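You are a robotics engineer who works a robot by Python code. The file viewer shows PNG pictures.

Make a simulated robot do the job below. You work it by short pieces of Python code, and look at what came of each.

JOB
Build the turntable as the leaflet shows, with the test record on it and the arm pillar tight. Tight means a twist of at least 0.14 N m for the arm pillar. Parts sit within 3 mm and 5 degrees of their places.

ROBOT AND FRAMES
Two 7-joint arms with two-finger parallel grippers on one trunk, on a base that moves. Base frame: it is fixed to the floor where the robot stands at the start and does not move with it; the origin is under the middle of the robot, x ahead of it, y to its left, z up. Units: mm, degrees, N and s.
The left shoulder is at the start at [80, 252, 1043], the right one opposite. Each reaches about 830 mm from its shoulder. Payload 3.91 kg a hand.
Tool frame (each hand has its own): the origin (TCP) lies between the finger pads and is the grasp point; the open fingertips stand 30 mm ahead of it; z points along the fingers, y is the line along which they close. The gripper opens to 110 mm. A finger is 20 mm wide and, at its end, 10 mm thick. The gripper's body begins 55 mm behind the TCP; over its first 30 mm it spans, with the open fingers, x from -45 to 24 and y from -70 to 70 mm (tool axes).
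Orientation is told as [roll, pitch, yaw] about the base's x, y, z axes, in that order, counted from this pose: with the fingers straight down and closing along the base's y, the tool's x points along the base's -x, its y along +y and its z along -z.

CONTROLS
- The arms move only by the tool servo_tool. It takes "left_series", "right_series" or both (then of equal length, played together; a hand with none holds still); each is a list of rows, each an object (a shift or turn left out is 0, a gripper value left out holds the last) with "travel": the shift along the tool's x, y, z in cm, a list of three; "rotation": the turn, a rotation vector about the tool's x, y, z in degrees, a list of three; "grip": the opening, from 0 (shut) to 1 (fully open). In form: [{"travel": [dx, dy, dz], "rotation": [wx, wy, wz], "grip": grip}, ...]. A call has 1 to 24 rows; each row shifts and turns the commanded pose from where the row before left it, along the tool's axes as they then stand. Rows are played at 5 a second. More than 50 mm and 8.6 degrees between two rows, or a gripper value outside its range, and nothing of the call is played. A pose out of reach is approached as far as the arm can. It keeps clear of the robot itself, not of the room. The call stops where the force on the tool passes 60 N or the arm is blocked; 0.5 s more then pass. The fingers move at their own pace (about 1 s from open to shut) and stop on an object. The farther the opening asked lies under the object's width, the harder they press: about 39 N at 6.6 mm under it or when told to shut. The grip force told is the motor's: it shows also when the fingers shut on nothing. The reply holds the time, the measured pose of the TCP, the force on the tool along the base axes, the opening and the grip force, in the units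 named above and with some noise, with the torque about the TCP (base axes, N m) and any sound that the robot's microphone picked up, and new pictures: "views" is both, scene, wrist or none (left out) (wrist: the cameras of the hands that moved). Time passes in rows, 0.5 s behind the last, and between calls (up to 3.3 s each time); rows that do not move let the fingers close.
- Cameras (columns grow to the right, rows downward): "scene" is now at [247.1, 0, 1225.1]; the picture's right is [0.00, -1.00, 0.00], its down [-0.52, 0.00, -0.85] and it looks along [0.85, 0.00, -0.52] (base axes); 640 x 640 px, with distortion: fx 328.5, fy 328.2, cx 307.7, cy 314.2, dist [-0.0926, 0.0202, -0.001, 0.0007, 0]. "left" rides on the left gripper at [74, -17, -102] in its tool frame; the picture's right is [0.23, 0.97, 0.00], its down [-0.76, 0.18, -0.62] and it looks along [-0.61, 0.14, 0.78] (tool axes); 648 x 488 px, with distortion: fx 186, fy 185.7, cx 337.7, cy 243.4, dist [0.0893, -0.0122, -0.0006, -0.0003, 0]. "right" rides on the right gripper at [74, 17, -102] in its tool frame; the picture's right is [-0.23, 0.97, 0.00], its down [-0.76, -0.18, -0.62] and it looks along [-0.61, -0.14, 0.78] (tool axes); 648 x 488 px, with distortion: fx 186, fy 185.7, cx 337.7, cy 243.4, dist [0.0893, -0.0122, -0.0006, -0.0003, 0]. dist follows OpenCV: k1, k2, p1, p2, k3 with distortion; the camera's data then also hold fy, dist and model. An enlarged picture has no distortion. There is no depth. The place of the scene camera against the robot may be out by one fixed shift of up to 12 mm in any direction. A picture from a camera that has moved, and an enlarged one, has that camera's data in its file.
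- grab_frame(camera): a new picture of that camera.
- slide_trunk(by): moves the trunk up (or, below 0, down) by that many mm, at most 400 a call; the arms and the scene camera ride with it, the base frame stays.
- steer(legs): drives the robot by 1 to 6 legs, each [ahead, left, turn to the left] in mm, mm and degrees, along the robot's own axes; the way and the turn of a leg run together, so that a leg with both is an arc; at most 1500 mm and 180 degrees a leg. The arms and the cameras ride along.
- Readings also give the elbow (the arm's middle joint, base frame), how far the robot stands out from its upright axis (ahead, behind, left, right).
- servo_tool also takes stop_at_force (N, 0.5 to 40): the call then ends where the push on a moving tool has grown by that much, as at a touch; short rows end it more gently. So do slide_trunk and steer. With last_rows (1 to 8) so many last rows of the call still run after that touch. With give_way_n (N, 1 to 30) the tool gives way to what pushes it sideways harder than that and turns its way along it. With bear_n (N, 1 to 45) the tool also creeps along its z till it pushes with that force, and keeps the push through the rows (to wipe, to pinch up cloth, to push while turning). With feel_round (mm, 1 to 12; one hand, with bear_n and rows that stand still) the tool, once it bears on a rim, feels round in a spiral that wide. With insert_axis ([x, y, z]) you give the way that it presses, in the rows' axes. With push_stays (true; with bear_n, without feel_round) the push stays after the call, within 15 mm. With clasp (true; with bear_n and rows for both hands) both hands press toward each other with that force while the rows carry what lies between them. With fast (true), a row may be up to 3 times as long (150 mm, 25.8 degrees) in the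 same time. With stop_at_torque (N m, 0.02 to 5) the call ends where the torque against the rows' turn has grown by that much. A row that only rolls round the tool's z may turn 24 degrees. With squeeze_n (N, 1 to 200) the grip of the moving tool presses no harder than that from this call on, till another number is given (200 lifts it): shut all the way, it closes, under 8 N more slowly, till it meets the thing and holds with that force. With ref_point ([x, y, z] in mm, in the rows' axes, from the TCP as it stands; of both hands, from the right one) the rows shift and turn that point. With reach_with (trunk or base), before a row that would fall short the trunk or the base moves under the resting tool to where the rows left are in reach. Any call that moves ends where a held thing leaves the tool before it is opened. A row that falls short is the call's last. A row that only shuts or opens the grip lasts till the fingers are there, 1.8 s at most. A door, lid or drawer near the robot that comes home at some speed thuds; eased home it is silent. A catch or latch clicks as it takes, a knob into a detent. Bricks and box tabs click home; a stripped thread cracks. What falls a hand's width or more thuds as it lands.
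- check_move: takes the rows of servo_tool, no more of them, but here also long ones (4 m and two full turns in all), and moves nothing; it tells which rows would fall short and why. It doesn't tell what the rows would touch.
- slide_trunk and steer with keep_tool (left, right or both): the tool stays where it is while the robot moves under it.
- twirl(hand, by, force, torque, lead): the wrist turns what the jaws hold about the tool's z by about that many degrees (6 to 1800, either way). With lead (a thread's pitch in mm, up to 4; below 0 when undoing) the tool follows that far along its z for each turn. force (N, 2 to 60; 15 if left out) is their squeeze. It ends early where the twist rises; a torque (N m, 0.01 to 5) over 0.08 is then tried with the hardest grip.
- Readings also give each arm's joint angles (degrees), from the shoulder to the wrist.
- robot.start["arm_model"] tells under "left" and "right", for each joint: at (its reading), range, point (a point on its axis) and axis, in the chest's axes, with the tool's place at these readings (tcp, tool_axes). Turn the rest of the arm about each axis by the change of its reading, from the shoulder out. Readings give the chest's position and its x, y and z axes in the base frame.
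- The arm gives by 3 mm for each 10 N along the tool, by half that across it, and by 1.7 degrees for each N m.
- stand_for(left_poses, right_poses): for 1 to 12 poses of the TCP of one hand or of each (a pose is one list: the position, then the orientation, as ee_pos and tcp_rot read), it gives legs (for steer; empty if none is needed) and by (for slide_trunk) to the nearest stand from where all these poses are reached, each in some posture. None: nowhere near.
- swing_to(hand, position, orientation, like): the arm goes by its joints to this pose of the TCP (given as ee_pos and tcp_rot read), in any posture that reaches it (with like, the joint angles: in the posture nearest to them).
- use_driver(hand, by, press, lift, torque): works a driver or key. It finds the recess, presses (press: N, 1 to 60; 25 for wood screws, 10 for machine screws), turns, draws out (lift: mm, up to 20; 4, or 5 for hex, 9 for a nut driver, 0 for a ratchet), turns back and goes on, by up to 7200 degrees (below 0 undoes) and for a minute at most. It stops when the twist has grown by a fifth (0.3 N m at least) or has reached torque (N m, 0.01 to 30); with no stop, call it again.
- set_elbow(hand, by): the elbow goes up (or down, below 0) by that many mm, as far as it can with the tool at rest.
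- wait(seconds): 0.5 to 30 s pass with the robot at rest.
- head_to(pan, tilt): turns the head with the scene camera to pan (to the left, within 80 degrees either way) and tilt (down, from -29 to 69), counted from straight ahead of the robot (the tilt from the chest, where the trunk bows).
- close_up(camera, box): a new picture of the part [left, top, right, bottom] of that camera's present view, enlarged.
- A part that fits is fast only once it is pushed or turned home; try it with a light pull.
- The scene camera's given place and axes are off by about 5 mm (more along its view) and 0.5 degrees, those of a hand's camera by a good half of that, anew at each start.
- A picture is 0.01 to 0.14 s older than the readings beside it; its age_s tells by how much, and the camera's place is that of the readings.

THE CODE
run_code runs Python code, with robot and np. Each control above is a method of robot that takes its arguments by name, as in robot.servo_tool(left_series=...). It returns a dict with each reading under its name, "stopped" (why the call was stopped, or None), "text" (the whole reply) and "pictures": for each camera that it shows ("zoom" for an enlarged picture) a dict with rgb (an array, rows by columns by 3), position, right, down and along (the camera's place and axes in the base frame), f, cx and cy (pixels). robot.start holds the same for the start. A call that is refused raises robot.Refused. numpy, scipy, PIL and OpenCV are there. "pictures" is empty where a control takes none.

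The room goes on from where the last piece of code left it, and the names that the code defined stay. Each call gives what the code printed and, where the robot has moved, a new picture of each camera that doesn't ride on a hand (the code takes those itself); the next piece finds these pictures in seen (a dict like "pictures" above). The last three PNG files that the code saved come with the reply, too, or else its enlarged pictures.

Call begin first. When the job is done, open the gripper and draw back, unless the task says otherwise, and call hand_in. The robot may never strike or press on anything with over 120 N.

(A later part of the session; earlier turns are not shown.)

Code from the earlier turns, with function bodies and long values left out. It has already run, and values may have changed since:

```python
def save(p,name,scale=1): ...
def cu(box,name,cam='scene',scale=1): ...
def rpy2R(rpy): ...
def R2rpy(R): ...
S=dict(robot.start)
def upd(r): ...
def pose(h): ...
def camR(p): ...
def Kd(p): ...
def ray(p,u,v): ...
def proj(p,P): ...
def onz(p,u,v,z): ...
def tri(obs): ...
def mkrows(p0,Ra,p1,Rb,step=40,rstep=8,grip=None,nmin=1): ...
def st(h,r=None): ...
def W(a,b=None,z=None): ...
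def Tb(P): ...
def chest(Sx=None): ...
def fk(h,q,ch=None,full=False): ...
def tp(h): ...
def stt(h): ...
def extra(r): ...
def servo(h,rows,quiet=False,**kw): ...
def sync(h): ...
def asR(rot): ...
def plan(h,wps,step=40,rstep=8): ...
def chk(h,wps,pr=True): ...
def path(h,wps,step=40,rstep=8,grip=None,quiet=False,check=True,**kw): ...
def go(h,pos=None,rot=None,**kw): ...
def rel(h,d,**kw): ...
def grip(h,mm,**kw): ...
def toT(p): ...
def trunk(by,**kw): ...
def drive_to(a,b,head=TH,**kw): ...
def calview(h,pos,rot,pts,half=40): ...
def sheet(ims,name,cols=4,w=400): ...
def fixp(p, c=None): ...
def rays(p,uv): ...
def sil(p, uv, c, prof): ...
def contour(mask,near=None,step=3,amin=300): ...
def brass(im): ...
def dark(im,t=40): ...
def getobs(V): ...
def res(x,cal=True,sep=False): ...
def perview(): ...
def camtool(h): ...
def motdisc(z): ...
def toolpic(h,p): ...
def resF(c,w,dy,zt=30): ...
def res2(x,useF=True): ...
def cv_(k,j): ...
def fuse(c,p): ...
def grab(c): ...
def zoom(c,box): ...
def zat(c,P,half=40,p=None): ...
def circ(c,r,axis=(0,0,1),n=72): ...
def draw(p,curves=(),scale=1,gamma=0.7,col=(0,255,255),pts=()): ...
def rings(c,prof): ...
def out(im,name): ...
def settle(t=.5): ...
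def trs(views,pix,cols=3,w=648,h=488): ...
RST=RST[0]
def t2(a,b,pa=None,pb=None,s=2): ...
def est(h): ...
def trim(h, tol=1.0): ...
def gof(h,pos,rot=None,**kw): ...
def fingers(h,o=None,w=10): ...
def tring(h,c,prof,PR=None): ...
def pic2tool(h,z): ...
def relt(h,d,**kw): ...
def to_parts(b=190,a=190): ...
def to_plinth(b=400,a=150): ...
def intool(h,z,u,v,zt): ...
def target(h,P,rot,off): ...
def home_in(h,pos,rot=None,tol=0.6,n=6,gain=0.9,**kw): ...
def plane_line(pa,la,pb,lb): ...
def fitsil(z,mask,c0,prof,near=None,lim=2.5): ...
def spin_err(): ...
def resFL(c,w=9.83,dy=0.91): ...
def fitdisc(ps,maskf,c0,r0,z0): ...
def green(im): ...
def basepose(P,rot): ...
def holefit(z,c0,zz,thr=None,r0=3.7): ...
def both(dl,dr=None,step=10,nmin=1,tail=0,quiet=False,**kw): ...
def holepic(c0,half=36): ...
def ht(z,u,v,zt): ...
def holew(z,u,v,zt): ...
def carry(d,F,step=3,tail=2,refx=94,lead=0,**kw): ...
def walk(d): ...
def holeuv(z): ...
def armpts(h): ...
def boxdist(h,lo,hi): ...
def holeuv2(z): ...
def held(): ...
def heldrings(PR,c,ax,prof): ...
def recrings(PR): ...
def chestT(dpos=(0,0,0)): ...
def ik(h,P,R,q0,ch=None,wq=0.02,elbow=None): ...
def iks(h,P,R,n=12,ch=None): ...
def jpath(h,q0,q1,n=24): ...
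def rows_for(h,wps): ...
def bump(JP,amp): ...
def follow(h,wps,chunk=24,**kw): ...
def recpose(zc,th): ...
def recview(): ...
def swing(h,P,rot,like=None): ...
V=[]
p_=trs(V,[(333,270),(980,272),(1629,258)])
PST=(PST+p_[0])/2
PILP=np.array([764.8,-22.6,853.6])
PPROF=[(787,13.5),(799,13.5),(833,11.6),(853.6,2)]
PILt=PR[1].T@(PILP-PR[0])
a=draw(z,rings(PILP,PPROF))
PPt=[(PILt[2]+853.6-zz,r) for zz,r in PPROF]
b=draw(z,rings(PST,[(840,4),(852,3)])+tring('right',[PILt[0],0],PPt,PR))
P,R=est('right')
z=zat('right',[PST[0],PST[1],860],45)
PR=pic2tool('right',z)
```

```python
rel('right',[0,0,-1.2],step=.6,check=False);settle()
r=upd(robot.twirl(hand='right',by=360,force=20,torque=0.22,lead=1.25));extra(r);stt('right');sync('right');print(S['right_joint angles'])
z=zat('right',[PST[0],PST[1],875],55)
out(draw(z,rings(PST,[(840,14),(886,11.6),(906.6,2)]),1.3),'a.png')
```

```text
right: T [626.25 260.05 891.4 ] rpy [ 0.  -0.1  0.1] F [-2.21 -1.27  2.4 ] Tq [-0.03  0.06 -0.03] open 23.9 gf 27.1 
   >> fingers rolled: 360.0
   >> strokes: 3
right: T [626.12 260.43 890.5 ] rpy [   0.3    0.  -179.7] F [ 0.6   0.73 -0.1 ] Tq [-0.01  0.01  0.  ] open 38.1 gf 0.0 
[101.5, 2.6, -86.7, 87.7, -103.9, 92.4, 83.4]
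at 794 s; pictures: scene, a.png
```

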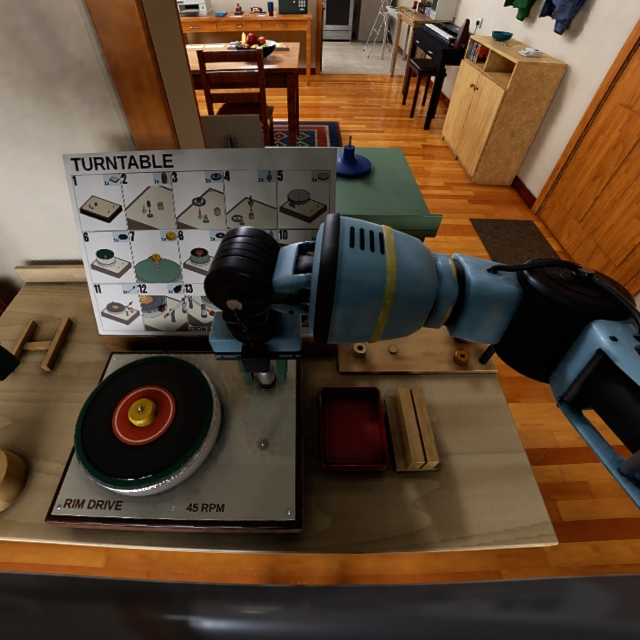

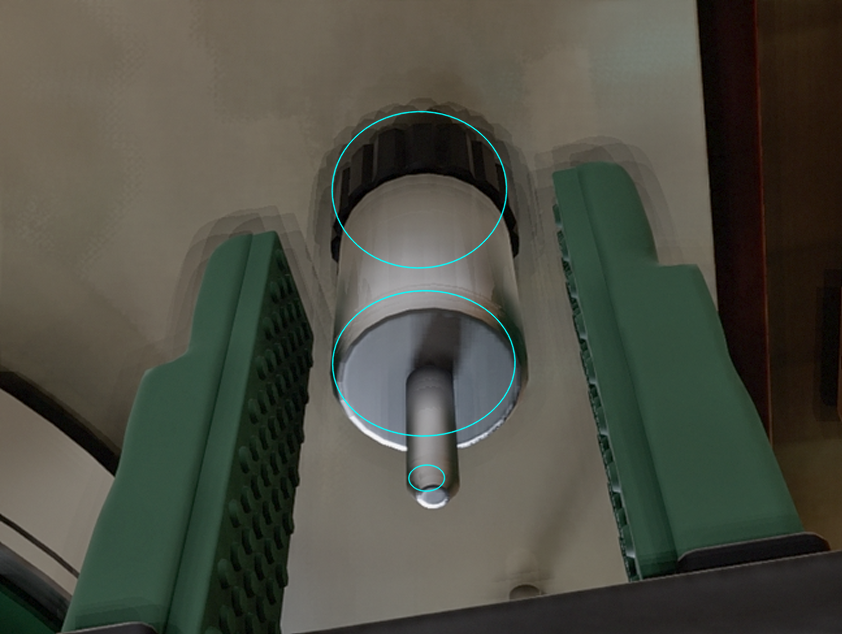

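```python
r=upd(robot.twirl(hand='right',by=1400,force=20,torque=0.22,lead=1.25));extra(r);stt('right');sync('right');print(S['right_joint angles'])
z=zat('right',[PST[0],PST[1],875],55)
out(draw(z,rings(PST,[(840,14),(886,11.6),(906.6,2)]),1.3),'a.png')
```

```text
>> fingers rolled: 1084.0
   >> strokes: 8
   >> stopped: the twist at the wrist rose to the torque asked for
right: T [626.15 260.33 886.1 ] rpy [   0.    -0.7 -132.2] F [ 1.11 -0.79 -0.5 ] Tq [-0.01 -0.03  0.  ] open 38.2 gf 0.1 STOP:the twist at the wrist rose to the torque asked for
[102.2, 2.5, -88.2, 87.1, -102.7, 91.1, 35.9]
at 865 s; pictures: scene, a.png
```

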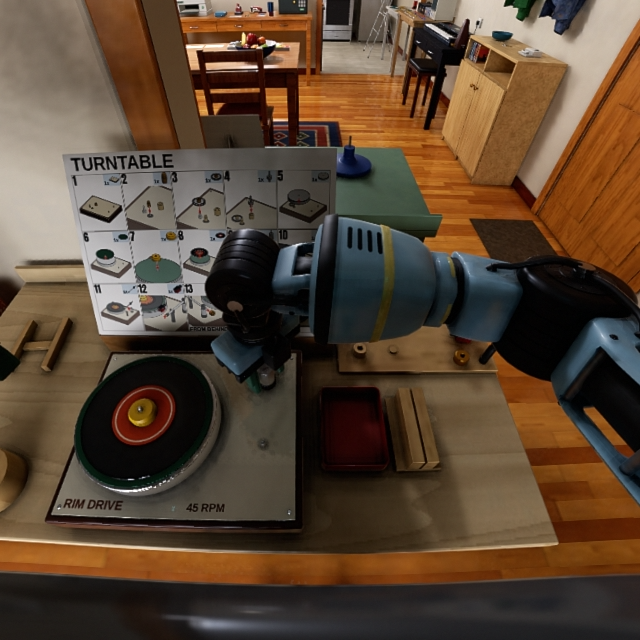

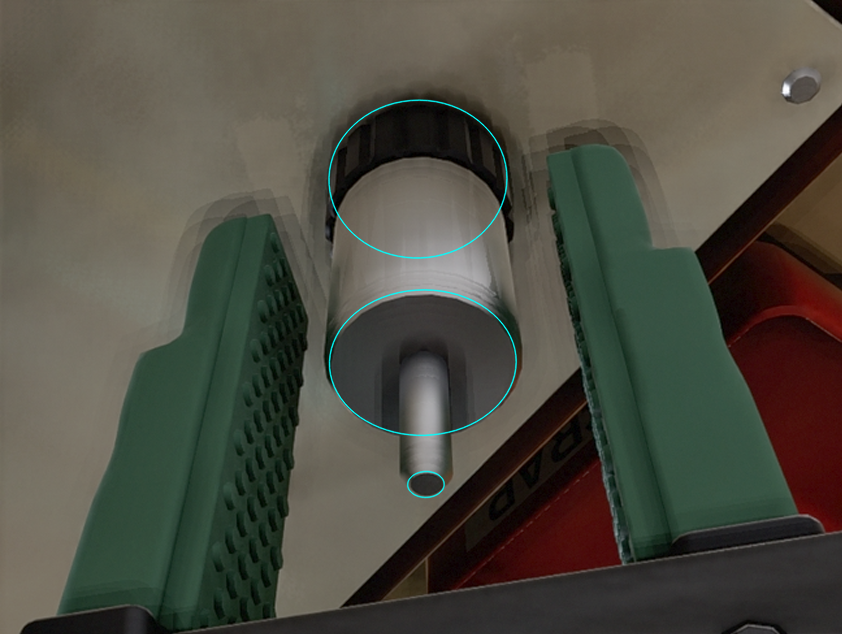

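```python
def meanT(h,n=6):
    T=[];F=[]
    for i in range(n): settle(); T.append(Tb(S[h+'_ft_torque']));F.append(Tb(S[h+'_ft_force']))
    return np.mean(T,0),np.mean(F,0)
print('open',meanT('right',4))
grip('right',0,squeeze_n=25);servo('right',[{}]*2,quiet=True)
zb0=zat('right',[PST[0],PST[1],850],30);print('shut',meanT('right',4))
for i in range(14):
    T,F=meanT('right',4); print(i,T[2].round(3),R2rpy(tp('right')[1]))
    if T[2]>0.17: break
    servo('right',[{'rotation':[0,0,0.15]}],quiet=True)
grip('right',40);sync('right')
zb1=zat('right',[PST[0],PST[1],850],30)
sheet([draw(zb0,gamma=.5),draw(zb1,gamma=.5)],'a.png',2,500)
```

```text
open (array([-0.03, -0.02,  0.  ]), array([ 0.13,  0.07, -0.07]))
right: T [626.06 260.3  886.1 ] rpy [   0.    -0.7 -132.2] F [ 0.19 -1.2   0.2 ] Tq [-0.01 -0.   -0.02] open 24.2 gf 15.1 
shut (array([-0.01, -0.01, -0.01]), array([ 0.19, -0.41,  0.23]))
0 -0.002 [   0.    -0.7 -132.2]
1 0.222 [  -0.1   -0.6 -132.5]
right: T [626.15 260.33 886.1 ] rpy [  -0.1   -0.6 -132.4] F [0.38 0.76 0.1 ] Tq [ 0.01 -0.01  0.  ] open 40.1 gf 0.1
at 875 s; pictures: scene, a.png
```

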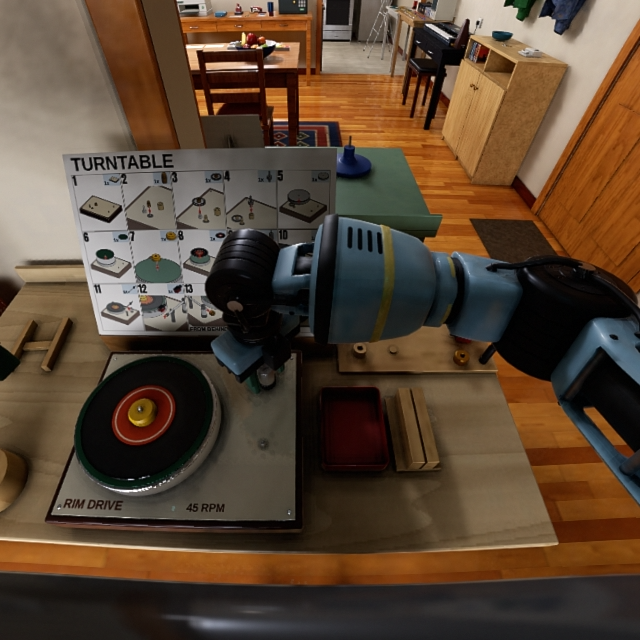

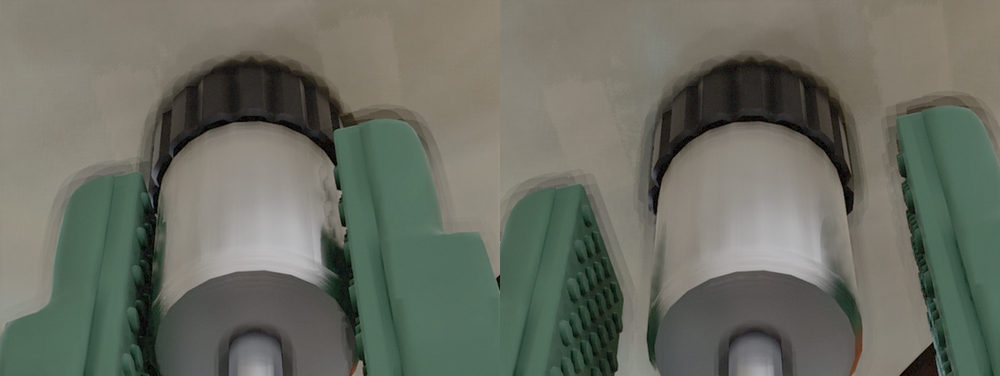

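```python
rel('right',[0,0,70],step=15,quiet=True)
path('right',[([660,120,960],[0,0,-70]),([700,-110,920],[0,0,-20])],quiet=True)
RSP=np.array([696,-137,820.]);HS=np.array([747,-113,798.]);CW=np.array([697,-92.5,797.])
V=[]
for pos,rot in [([715,-125,905],[0,0,0]),([715,-125,905],[0,0,-90]),([705,-125,905],[0,0,-179])]:
    go('right',pos,rot,quiet=True);settle(); p=grab('right'); V.append([zat('right',RSP,40,p),zat('right',HS,34,p),zat('right',CW,32,p)])
go('right',[705,-125,905],[0,0,-90],quiet=True)
sheet([draw(v[0],gamma=.45) for v in V]+[draw(v[1],gamma=.45) for v in V],'a.png',3,648)
sheet([draw(v[2]) for v in V],'b.png',3,648)
```

```text
at 891 s; pictures: scene, a.png, b.png
```

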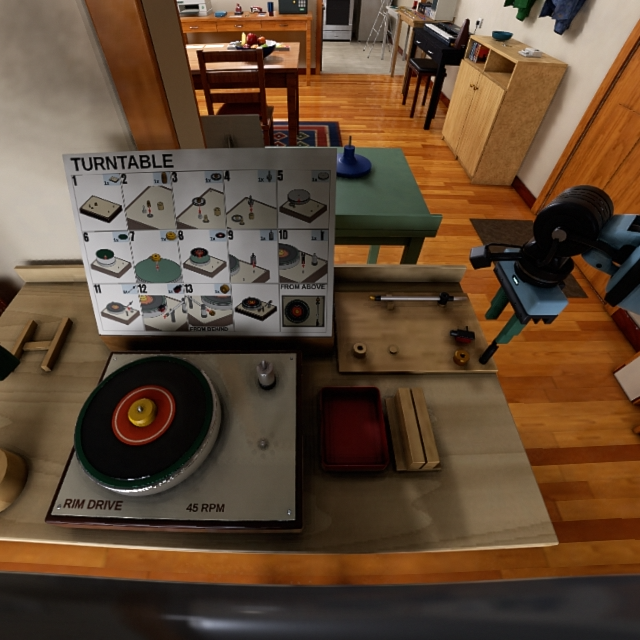

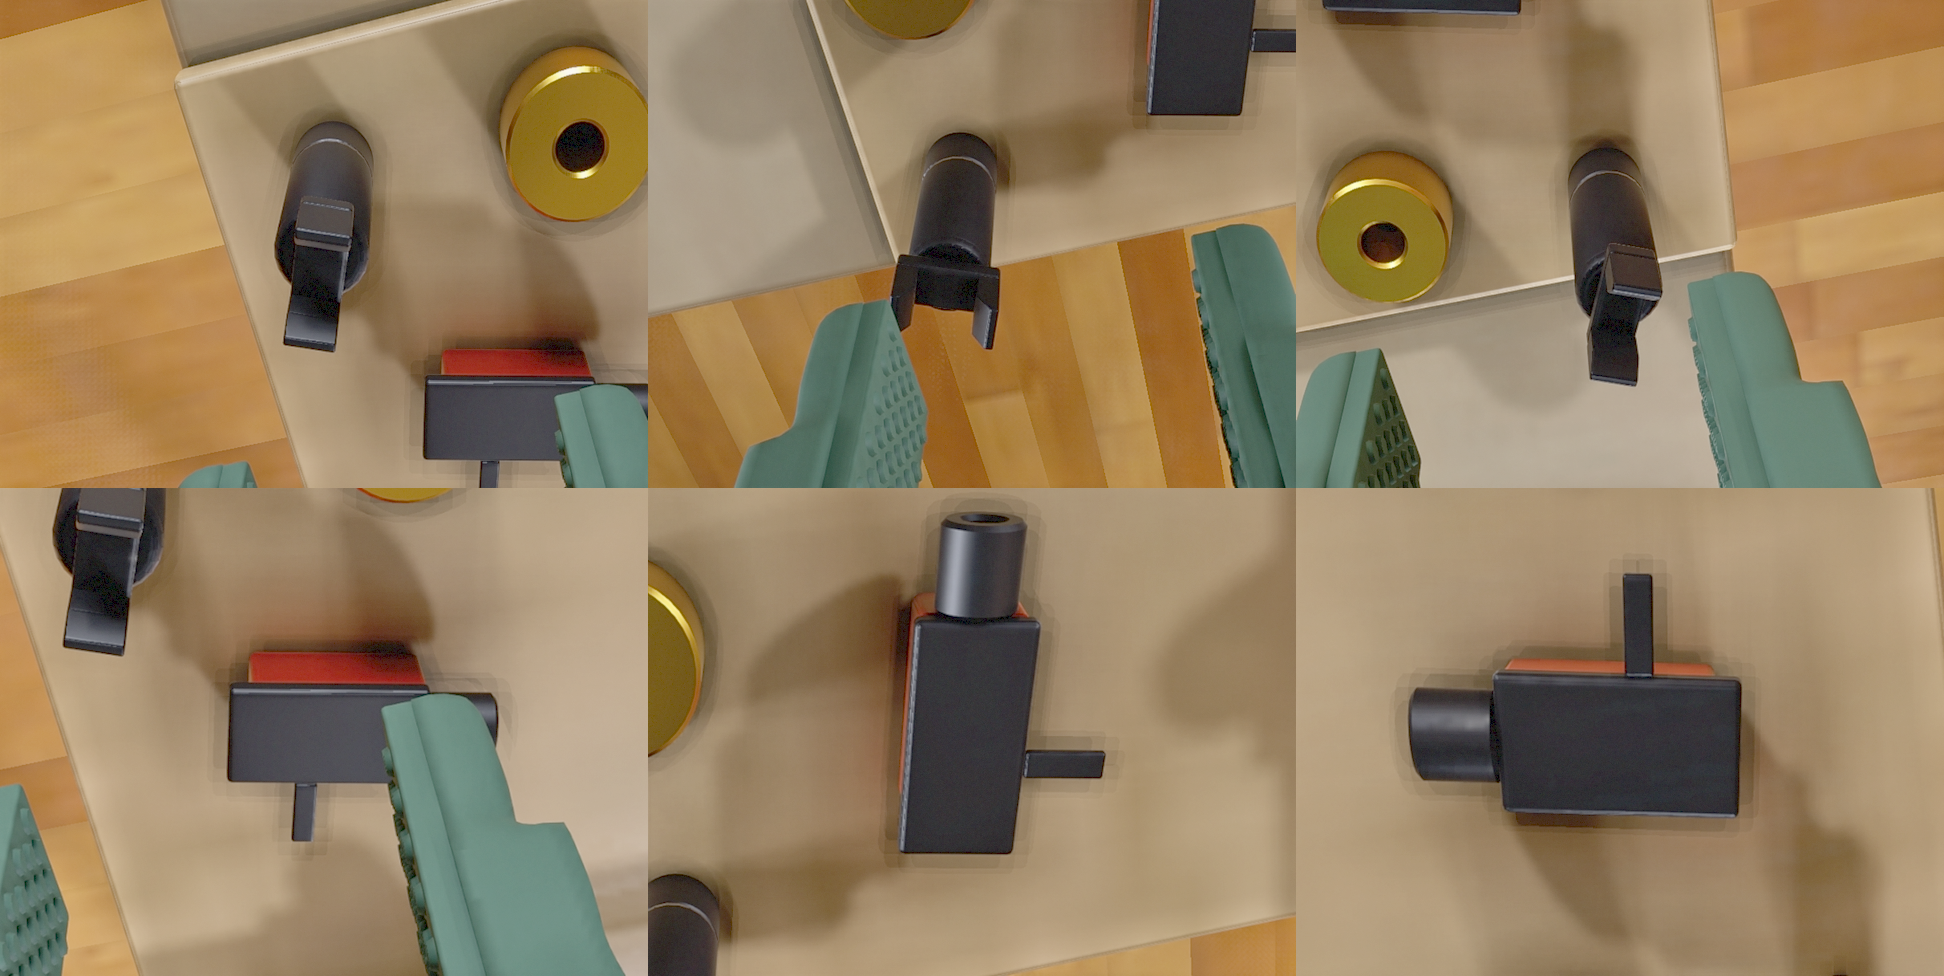

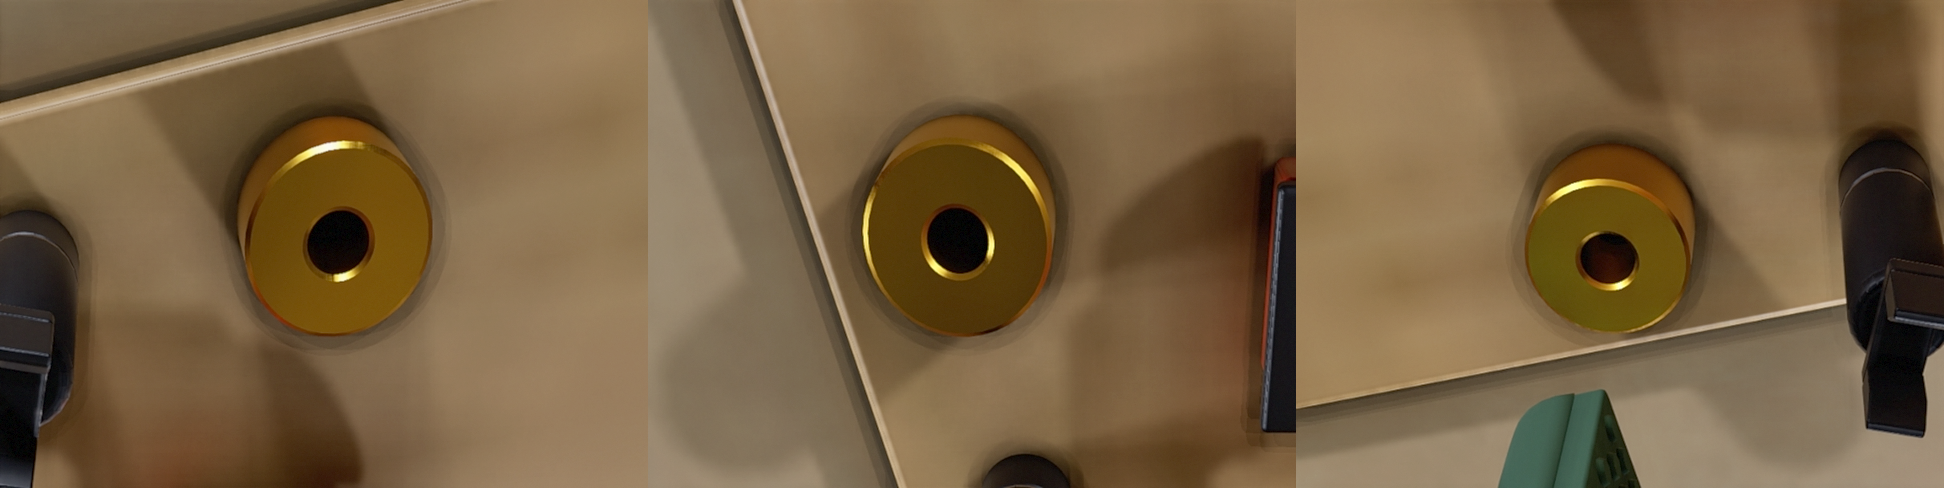

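```python
VP=V
R0_=[v[0] for v in VP];H0=[v[1] for v in VP];C0=[v[2] for v in VP]
pa_=trs([R0_[0],R0_[2]],[(323,235),(1613.5,381.5)]);pb_=trs(R0_,[(309.5,347),(993,330),(1637,291)]);print(pa_,pb_)
d=pb_[0]-pa_[0];print('fork dir',np.degrees(np.arctan2(d[1],d[0])),np.linalg.norm(d),(pa_[0]+pb_[0])/2)
zt=(pa_[0][2]+pb_[0][2])/2
for v,a,b in((R0_[0],(323,235),(309.5,347)),(R0_[2],(317.5,381.5),(341,291))):
    d=onz(v,*b,zt)-onz(v,*a,zt);print(np.degrees(np.arctan2(d[1],d[0])))
d=onz(R0_[1],999-648,268,zt-12)-onz(R0_[1],899-648,254,zt-12);print(np.degrees(np.arctan2(d[1],d[0])),np.linalg.norm(d))
HC=[]
for a,b in [((1039,620),(1495,674)),((1012,852),(1741,680)),((901,851),(1738,815)),((917,621),(1505,811))]:
    q=trs(H0[1:],[a,b]);print(q);HC.append(q[0])
HC=np.array(HC);d=HC[0]+HC[3]-HC[1]-HC[2];print('head axis',np.degrees(np.arctan2(d[1],d[0])),np.linalg.norm(d)/2,np.linalg.norm(HC[0]+HC[1]-HC[2]-HC[3])/2,HC.mean(0))
print('lift tip',trs(H0,[(302,840),(1103,765),(1637,575)]))
CW=trs(C0,[(339,244),(958,242),(1607,260)]);print(CW);CW=CW[0]
RSC=(pa_[0]+pb_[0])/2
sheet([draw(v,rings(RSC,[(787,8),(799,8),(RSC[2]-18,8)]),gamma=.45) for v in R0_]+[draw(v,rings(CW,[(787,14),(CW[2],13.2),(CW[2],5)])) for v in C0],'a.png',3,500)
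```

```text
(array([ 685.24, -132.18,  849.65]), array([0.01, 0.01])) (array([ 700.9 , -138.66,  850.35]), array([0.08, 0.23, 0.22]))
fork dir -22.48560312230361 16.958542032452705 [ 693.07 -135.42  850.  ]
-22.391344993930883
-22.34495499877704
-22.39063329333552 17.246856609686436
(array([757.66, -98.6 , 803.47]), array([0.2, 0.2]))
(array([ 749.81, -131.25,  804.04]), array([0.24, 0.24]))
(array([ 732.87, -127.03,  804.06]), array([0.23, 0.23]))
(array([740.74, -94.45, 804.48]), array([0.19, 0.19]))
head axis 76.44612641417896 33.548400758979575 17.440099108718318 [ 745.27 -112.83  804.01]
lift tip (array([ 764.73, -120.65,  804.55]), array([0.15, 0.33, 0.28]))
(array([696.53, -91.29, 803.16]), array([0.17, 0.36, 0.32]))
at 891 s; pictures: a.png
```

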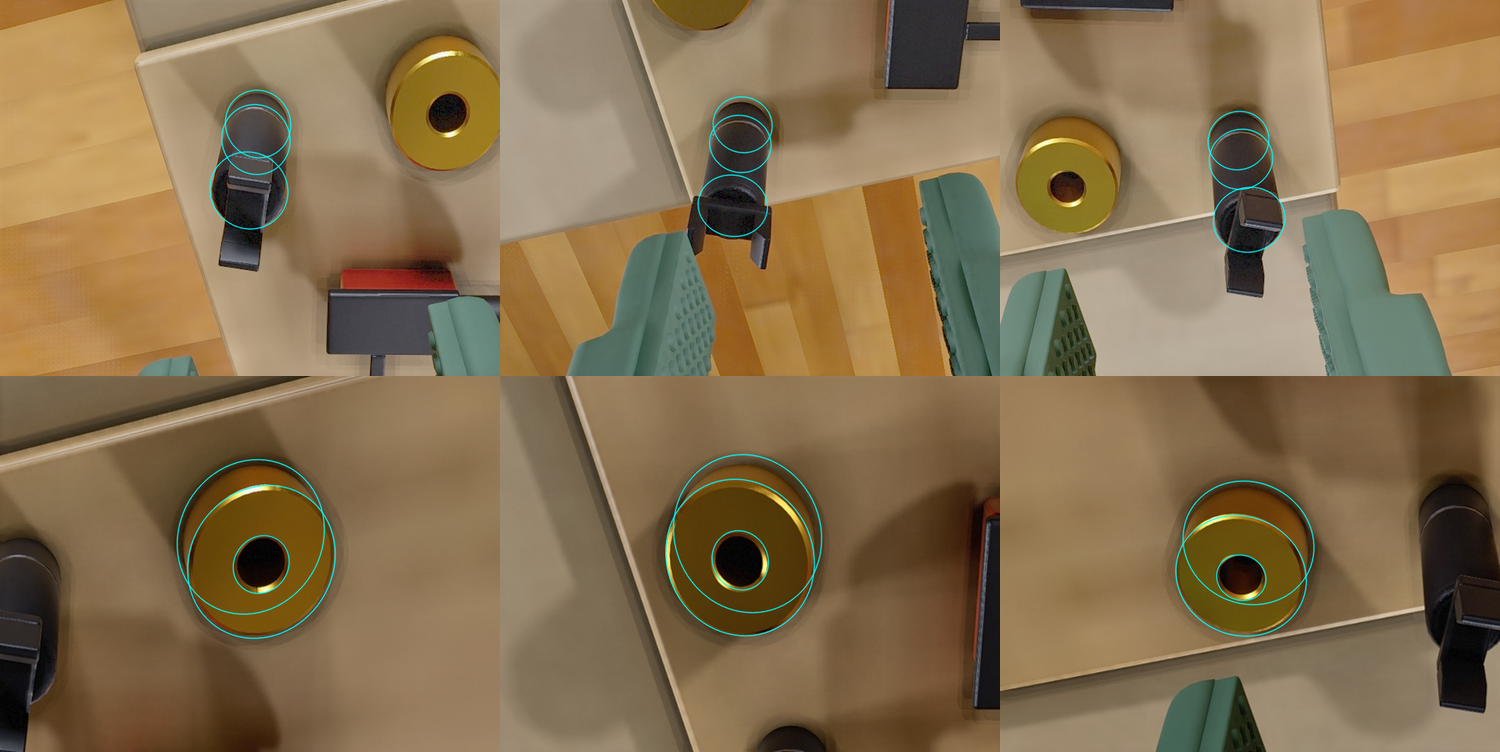

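```python
rotR=[0,0,-22.4]
go('right',[RSC[0],RSC[1],892],rotR,grip=28/110,quiet=True);settle();home_in('right',[RSC[0],RSC[1],890],rotR,tol=1,n=3)
rel('right',[0,0,-50],step=8,stop_at_force=3,check=False);settle();home_in('right',[RSC[0],RSC[1],840],rotR,tol=.6,n=4,stop_at_force=3)
def forkcurves(c,ang):
    u=np.array([np.cos(np.radians(ang)),np.sin(np.radians(ang)),0]);v=np.array([-u[1],u[0],0])
    return [np.array([c+s*8.5*u-4*v,c+s*8.5*u+4*v]) for s in(1,-1)]+[circ([c[0],c[1],c[2]-63],7.5)]
z=zat('right',[RSC[0],RSC[1],825],55);a=draw(z,forkcurves(RSC,-22.4)+fingers('right'),gamma=.5)
out(a,'a.png')
```

```text
home_in 2 err [ 1.24 -0.5  -0.79] [  0.4   -0.18 -22.59]
right: T [ 692.6  -133.33  839.6 ] rpy [  0.3   0.  -22.6] F [-0.47  0.16  0.2 ] Tq [-0.02 -0.02  0.01] open 28.2 gf 0.0 
home_in 3 err [-0.55 -0.93 -0.19] [  0.32  -0.09 -22.16]
at 904 s; pictures: scene, a.png
```

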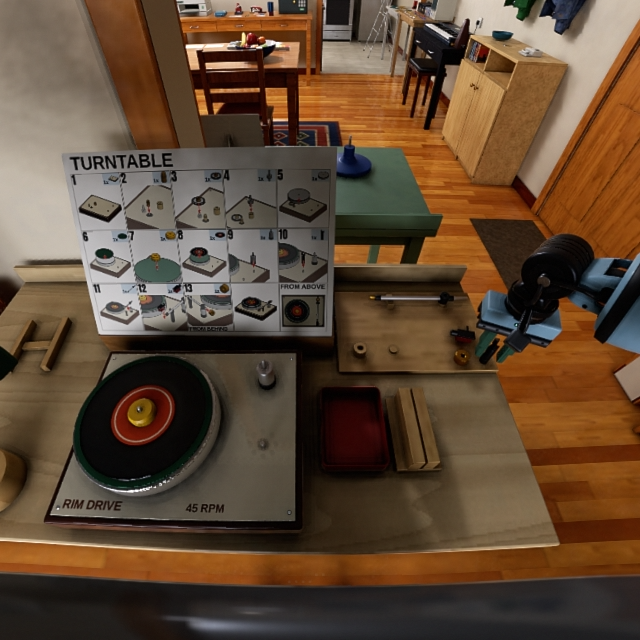

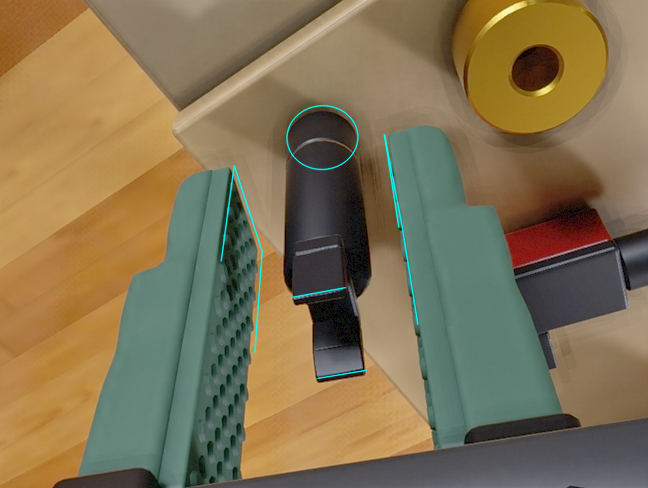

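```python
rel('right',[0.7,0.8,0],check=False,quiet=True);settle()
grip('right',0,squeeze_n=30); servo('right',[{}]*2)
z=zat('right',[RSC[0],RSC[1],825],55);PR=pic2tool('right',z);RSt=PR[1].T@(RSC-PR[0]);print(RSt)
a=draw(z,forkcurves(RSC,-22.4),gamma=.5)
rel('right',[0,0,120],step=15,quiet=True)
path('right',[([600,60,980],[0,0,-60]),([RST[0],RST[1],940],[0,0,-89.3])],quiet=True,step=30);settle()
home_in('right',[RST[0],RST[1],935],[0,0,-89.3],tol=1,n=2)
z=zat('right',[RST[0],RST[1],895],58);PR=pic2tool('right',z)
b=draw(z,rings(RST,[(840,4),(851.5,2.3)])+forkcurves(PR[0]+PR[1]@[RSt[0],0,RSt[2]],-89.3),gamma=.5)
sheet([a,b],'a.png',2,972)
```

```text
right: T [ 692.69 -134.88  840.  ] rpy [  0.3  -0.1 -22.1] F [-0.19 -0.06  0.  ] Tq [ 0.02 -0.02  0.01] open 13.8 gf 23.9 
right: T [ 692.69 -134.88  840.  ] rpy [  0.3  -0.1 -22.1] F [ 0.7  -0.51  0.5 ] Tq [ 0.02 -0.02 -0.03] open 13.8 gf 23.8 
[-0.27 -0.2  -9.63]
home_in 1 err [ 0.38  1.37 -0.27] [ -0.32  -0.05 -89.77]
at 915 s; pictures: scene, a.png
```

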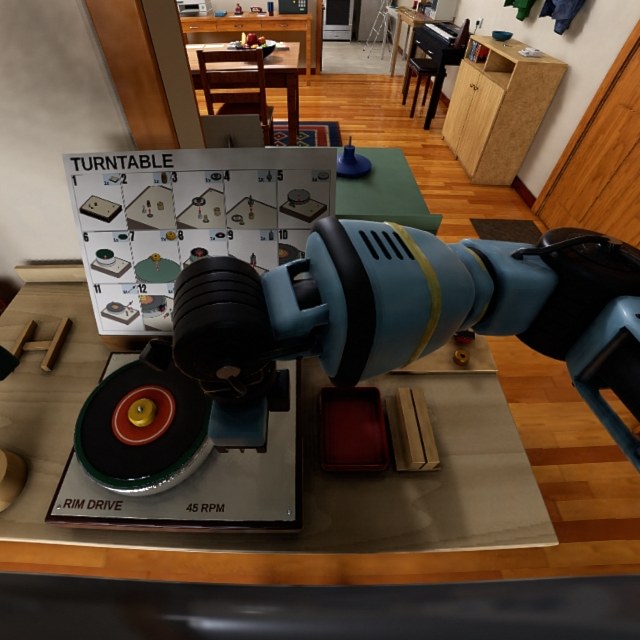

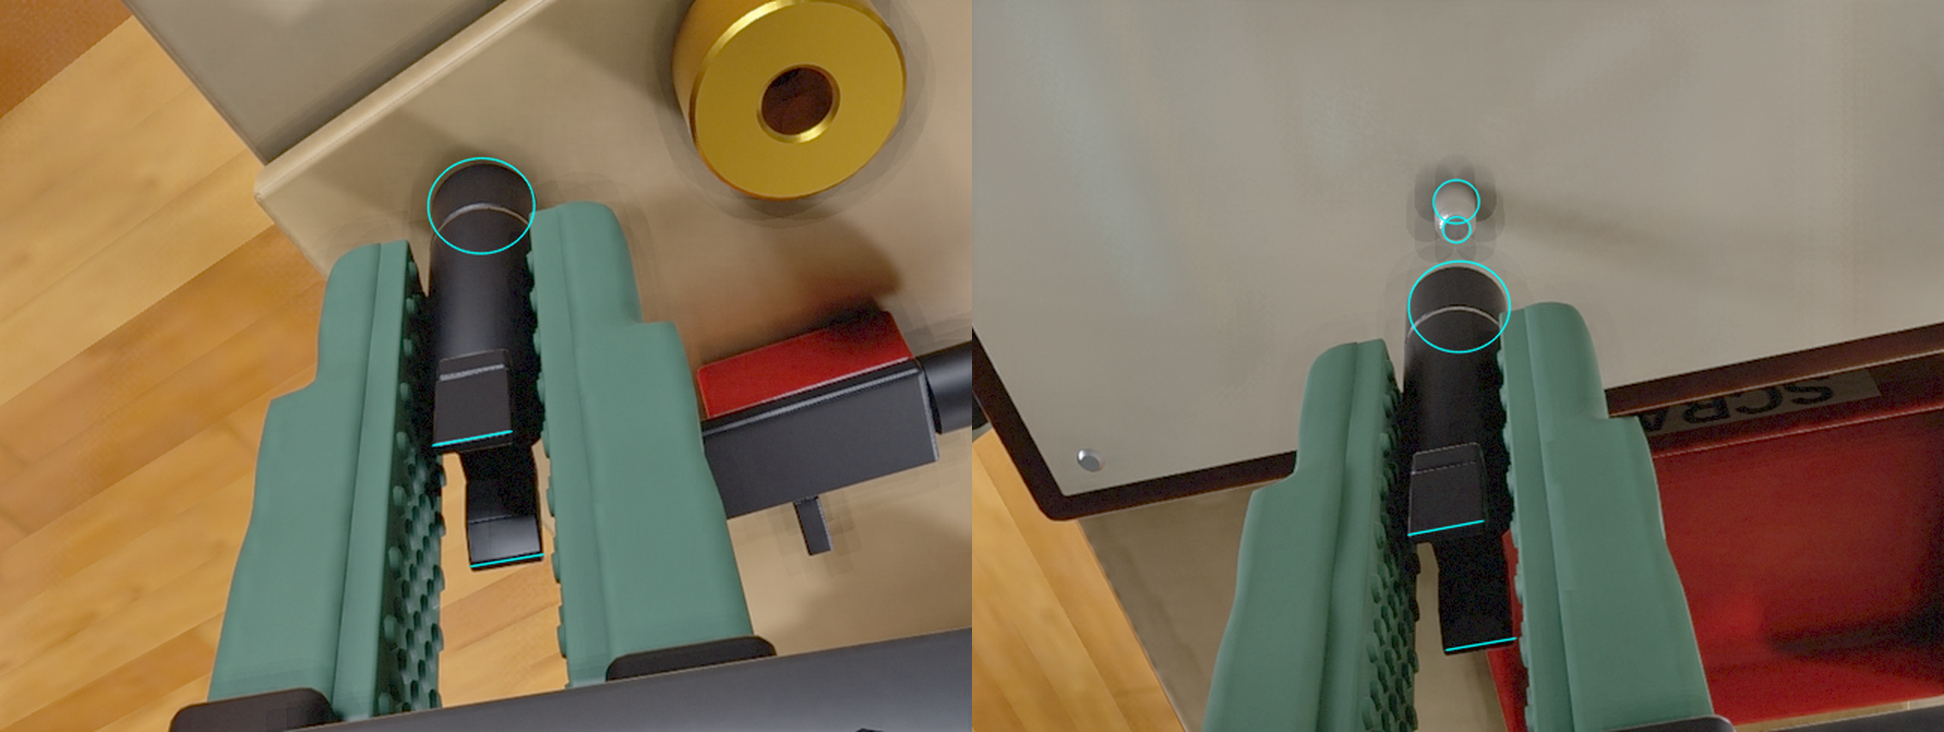

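```python
rotR=[0,0,-89.4];RSB=np.array([-0.4,0,53.4])
rel('right',[0,0,-26],step=6,stop_at_force=3,check=False,quiet=True);settle()
home_in('right',target('right',[RST[0],RST[1],854.5],rotR,RSB),rotR,n=5,tol=.45)
r=rel('right',[0,0,-18],step=1,stop_at_force=4,check=False);settle()
P,R=est('right');print(P+R@RSB,R2rpy(R))
z=zat('right',[RST[0],RST[1],875],58);PR=pic2tool('right',z)
out(draw(z,rings(RST,[(840,7)])+forkcurves(PR[0]+PR[1]@[RSt[0],0,RSt[2]],-89.3),1.3,gamma=.5),'a.png')
```

```text
home_in 4 err [ 1.27 -0.24  0.51] [ -0.21  -0.05 -89.21]
   >> heard: snap
   >> stopped in row 18 (right hand): the force on the tool changed by as much as was asked; the commanded pose now lies on the row's line, as far along as the tool got
right: T [527.43 260.73 891.8 ] rpy [ -0.1  -0.1 -89.3] F [-0.95 -0.32 -0.1 ] Tq [-0.04 -0.06  0.01] open 13.8 gf 23.9 STOP:stopped in row 18 (right hand): the force on the tool changed by as much as was asked; the commanded pose now lies on the row's line, as far along as the tool got
[526.84 259.94 838.77] [ -0.16  -0.08 -89.41]
at 927 s; pictures: scene, a.png
```

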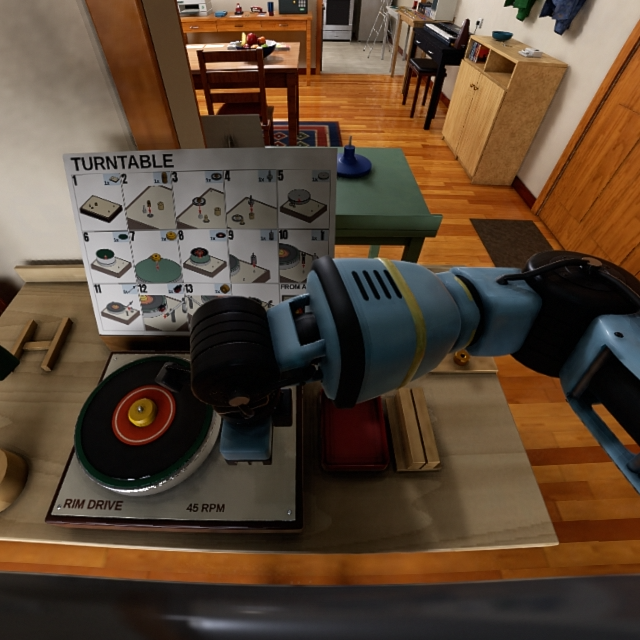

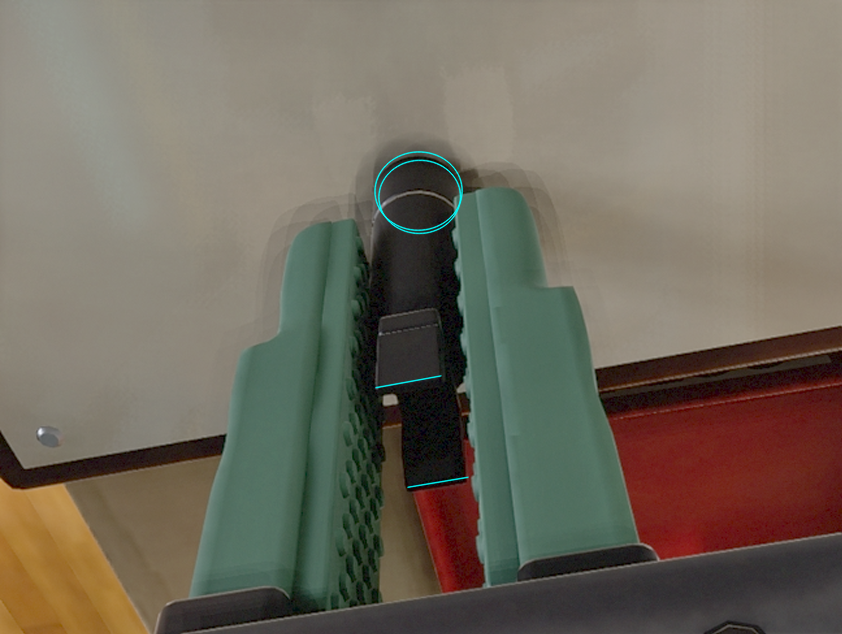

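```python
stt('right')
```

```text
right: T [527.43 260.73 891.8 ] rpy [ -0.1  -0.  -89.3] F [0.06 2.34 0.1 ] Tq [-0.   -0.09 -0.01] open 13.8 gf 23.6 
at 927 s; pictures: none, as the robot has not moved
```

```python
grip('right',28)
rel('right',[0,0,75],step=15)
settle()
p=grab('right')
z1=zat('right',[527.1,259.7,870],60,p)
out(draw(z1,[circ([527.1,259.7,840],7),circ([527.1,259.7,902],9)]),'a.png')
out(draw(p,[],scale=1.5),'b.png')
print(S['right_joint angles'])
```

```text
right: T [527.02 259.43 891.5 ] rpy [ -0.1  -0.  -89.3] F [-0.16 -0.16  0.  ] Tq [-0.    0.01 -0.02] open 27.8 gf 0.0 
right: T [525.53 259.78 966.6 ] rpy [ -0.1  -0.  -89.3] F [ 1.04 -0.28 -0.3 ] Tq [-0.03 -0.    0.03] open 27.8 gf 0.0 
[109.5, 3.1, -84.5, 108.4, -93.7, 96.7, 13.4]
at 929 s; pictures: scene, a.png, b.png
```

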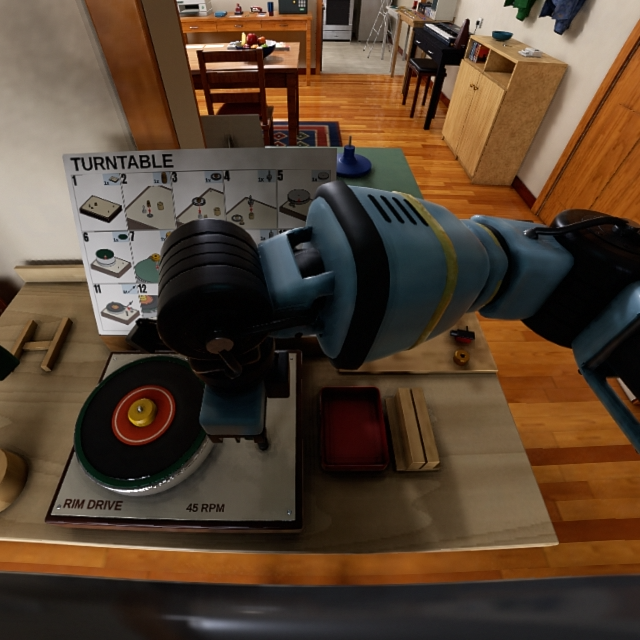

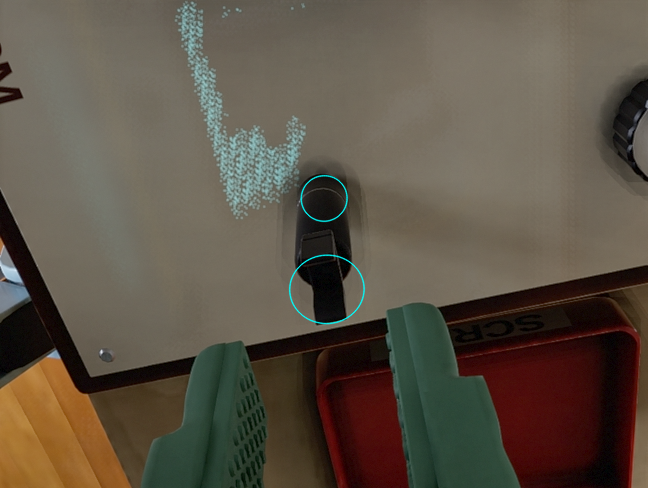

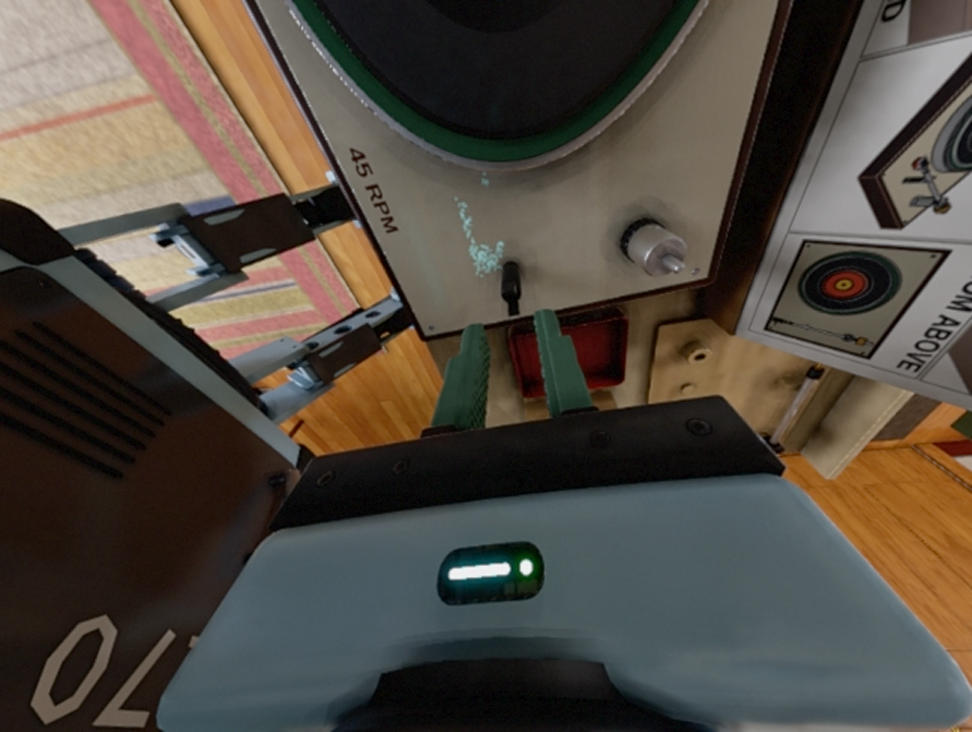

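```python
path('right',[([525,200,1020],[0,0,-90]),([600,0,1020],[0,0,-90]),([760,-60,980],[0,0,-90])])
settle()
print(S['right_joint angles'])
p=grab('right'); out(draw(p,[],scale=1.5),'b.png')
ps=grab('scene')
z=zoom('scene',[90,250,340,345]); out(draw(z,[],scale=1.6,gamma=0.8),'a.png')
```

```text
right: T [759.14 -62.13 978.9 ] rpy [ -0.2   0.3 -90.3] F [-0.03 -0.22 -0.1 ] Tq [ 0.03 -0.01 -0.01] open 27.8 gf 0.1 
[110.5, 39.6, -80.1, 82.7, -94.3, 96.3, -47.8]
at 933 s; pictures: scene, b.png, a.png
```

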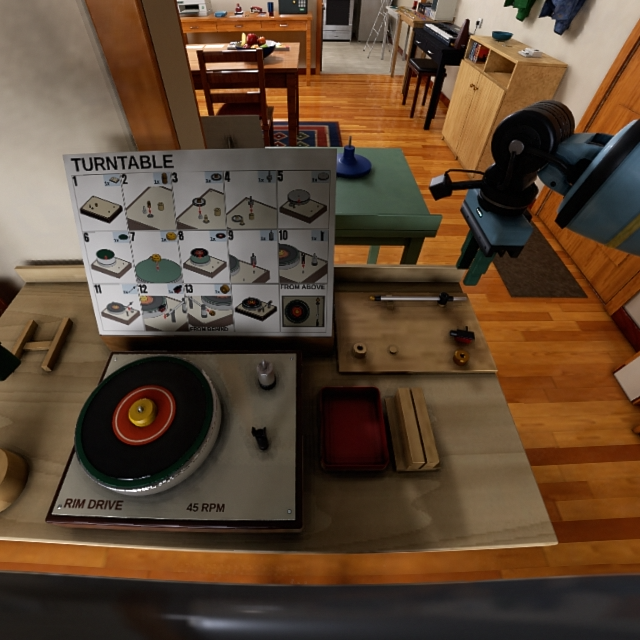

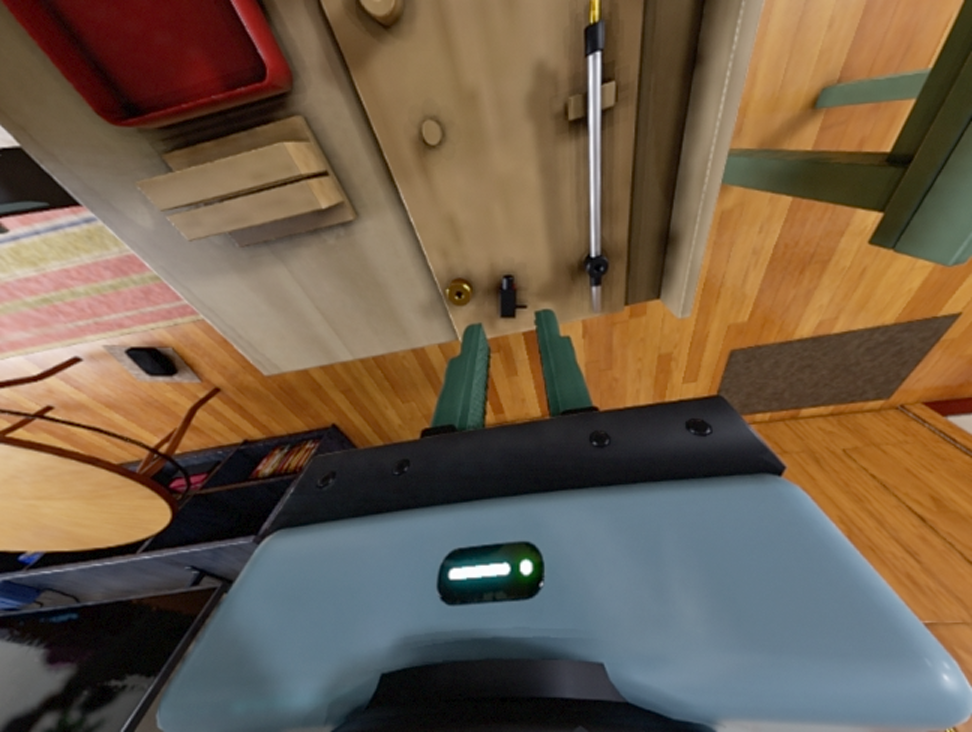

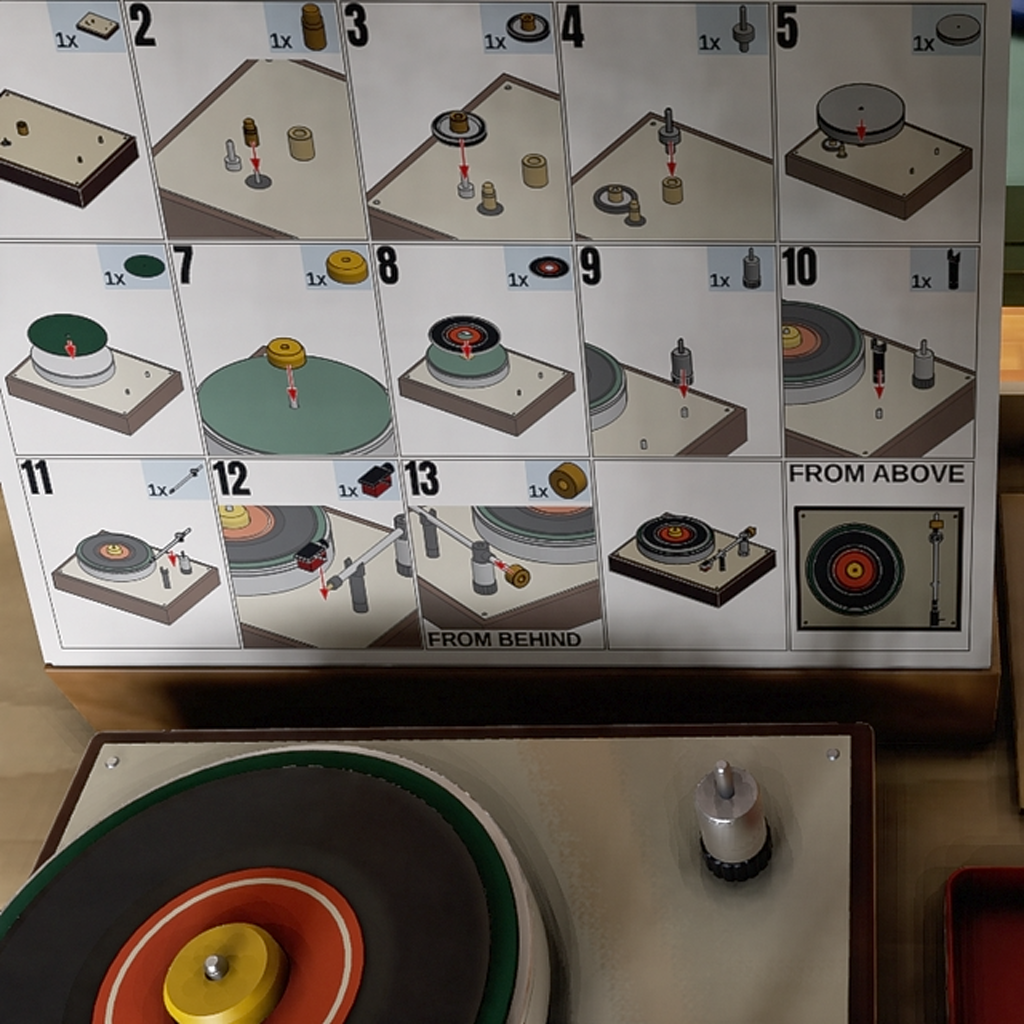

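```python
za=zoom('scene',[138,280,192,334]); zb=zoom('scene',[182,280,236,334]); zc=zoom('scene',[230,280,284,334]); zd=zoom('scene',[276,280,330,334])
sheet([draw(z,gamma=0.7) for z in (za,zb)],'a.png',2,800)
sheet([draw(z,gamma=0.7) for z in (zc,zd)],'b.png',2,800)
```

```text
at 933 s; pictures: a.png, b.png
```

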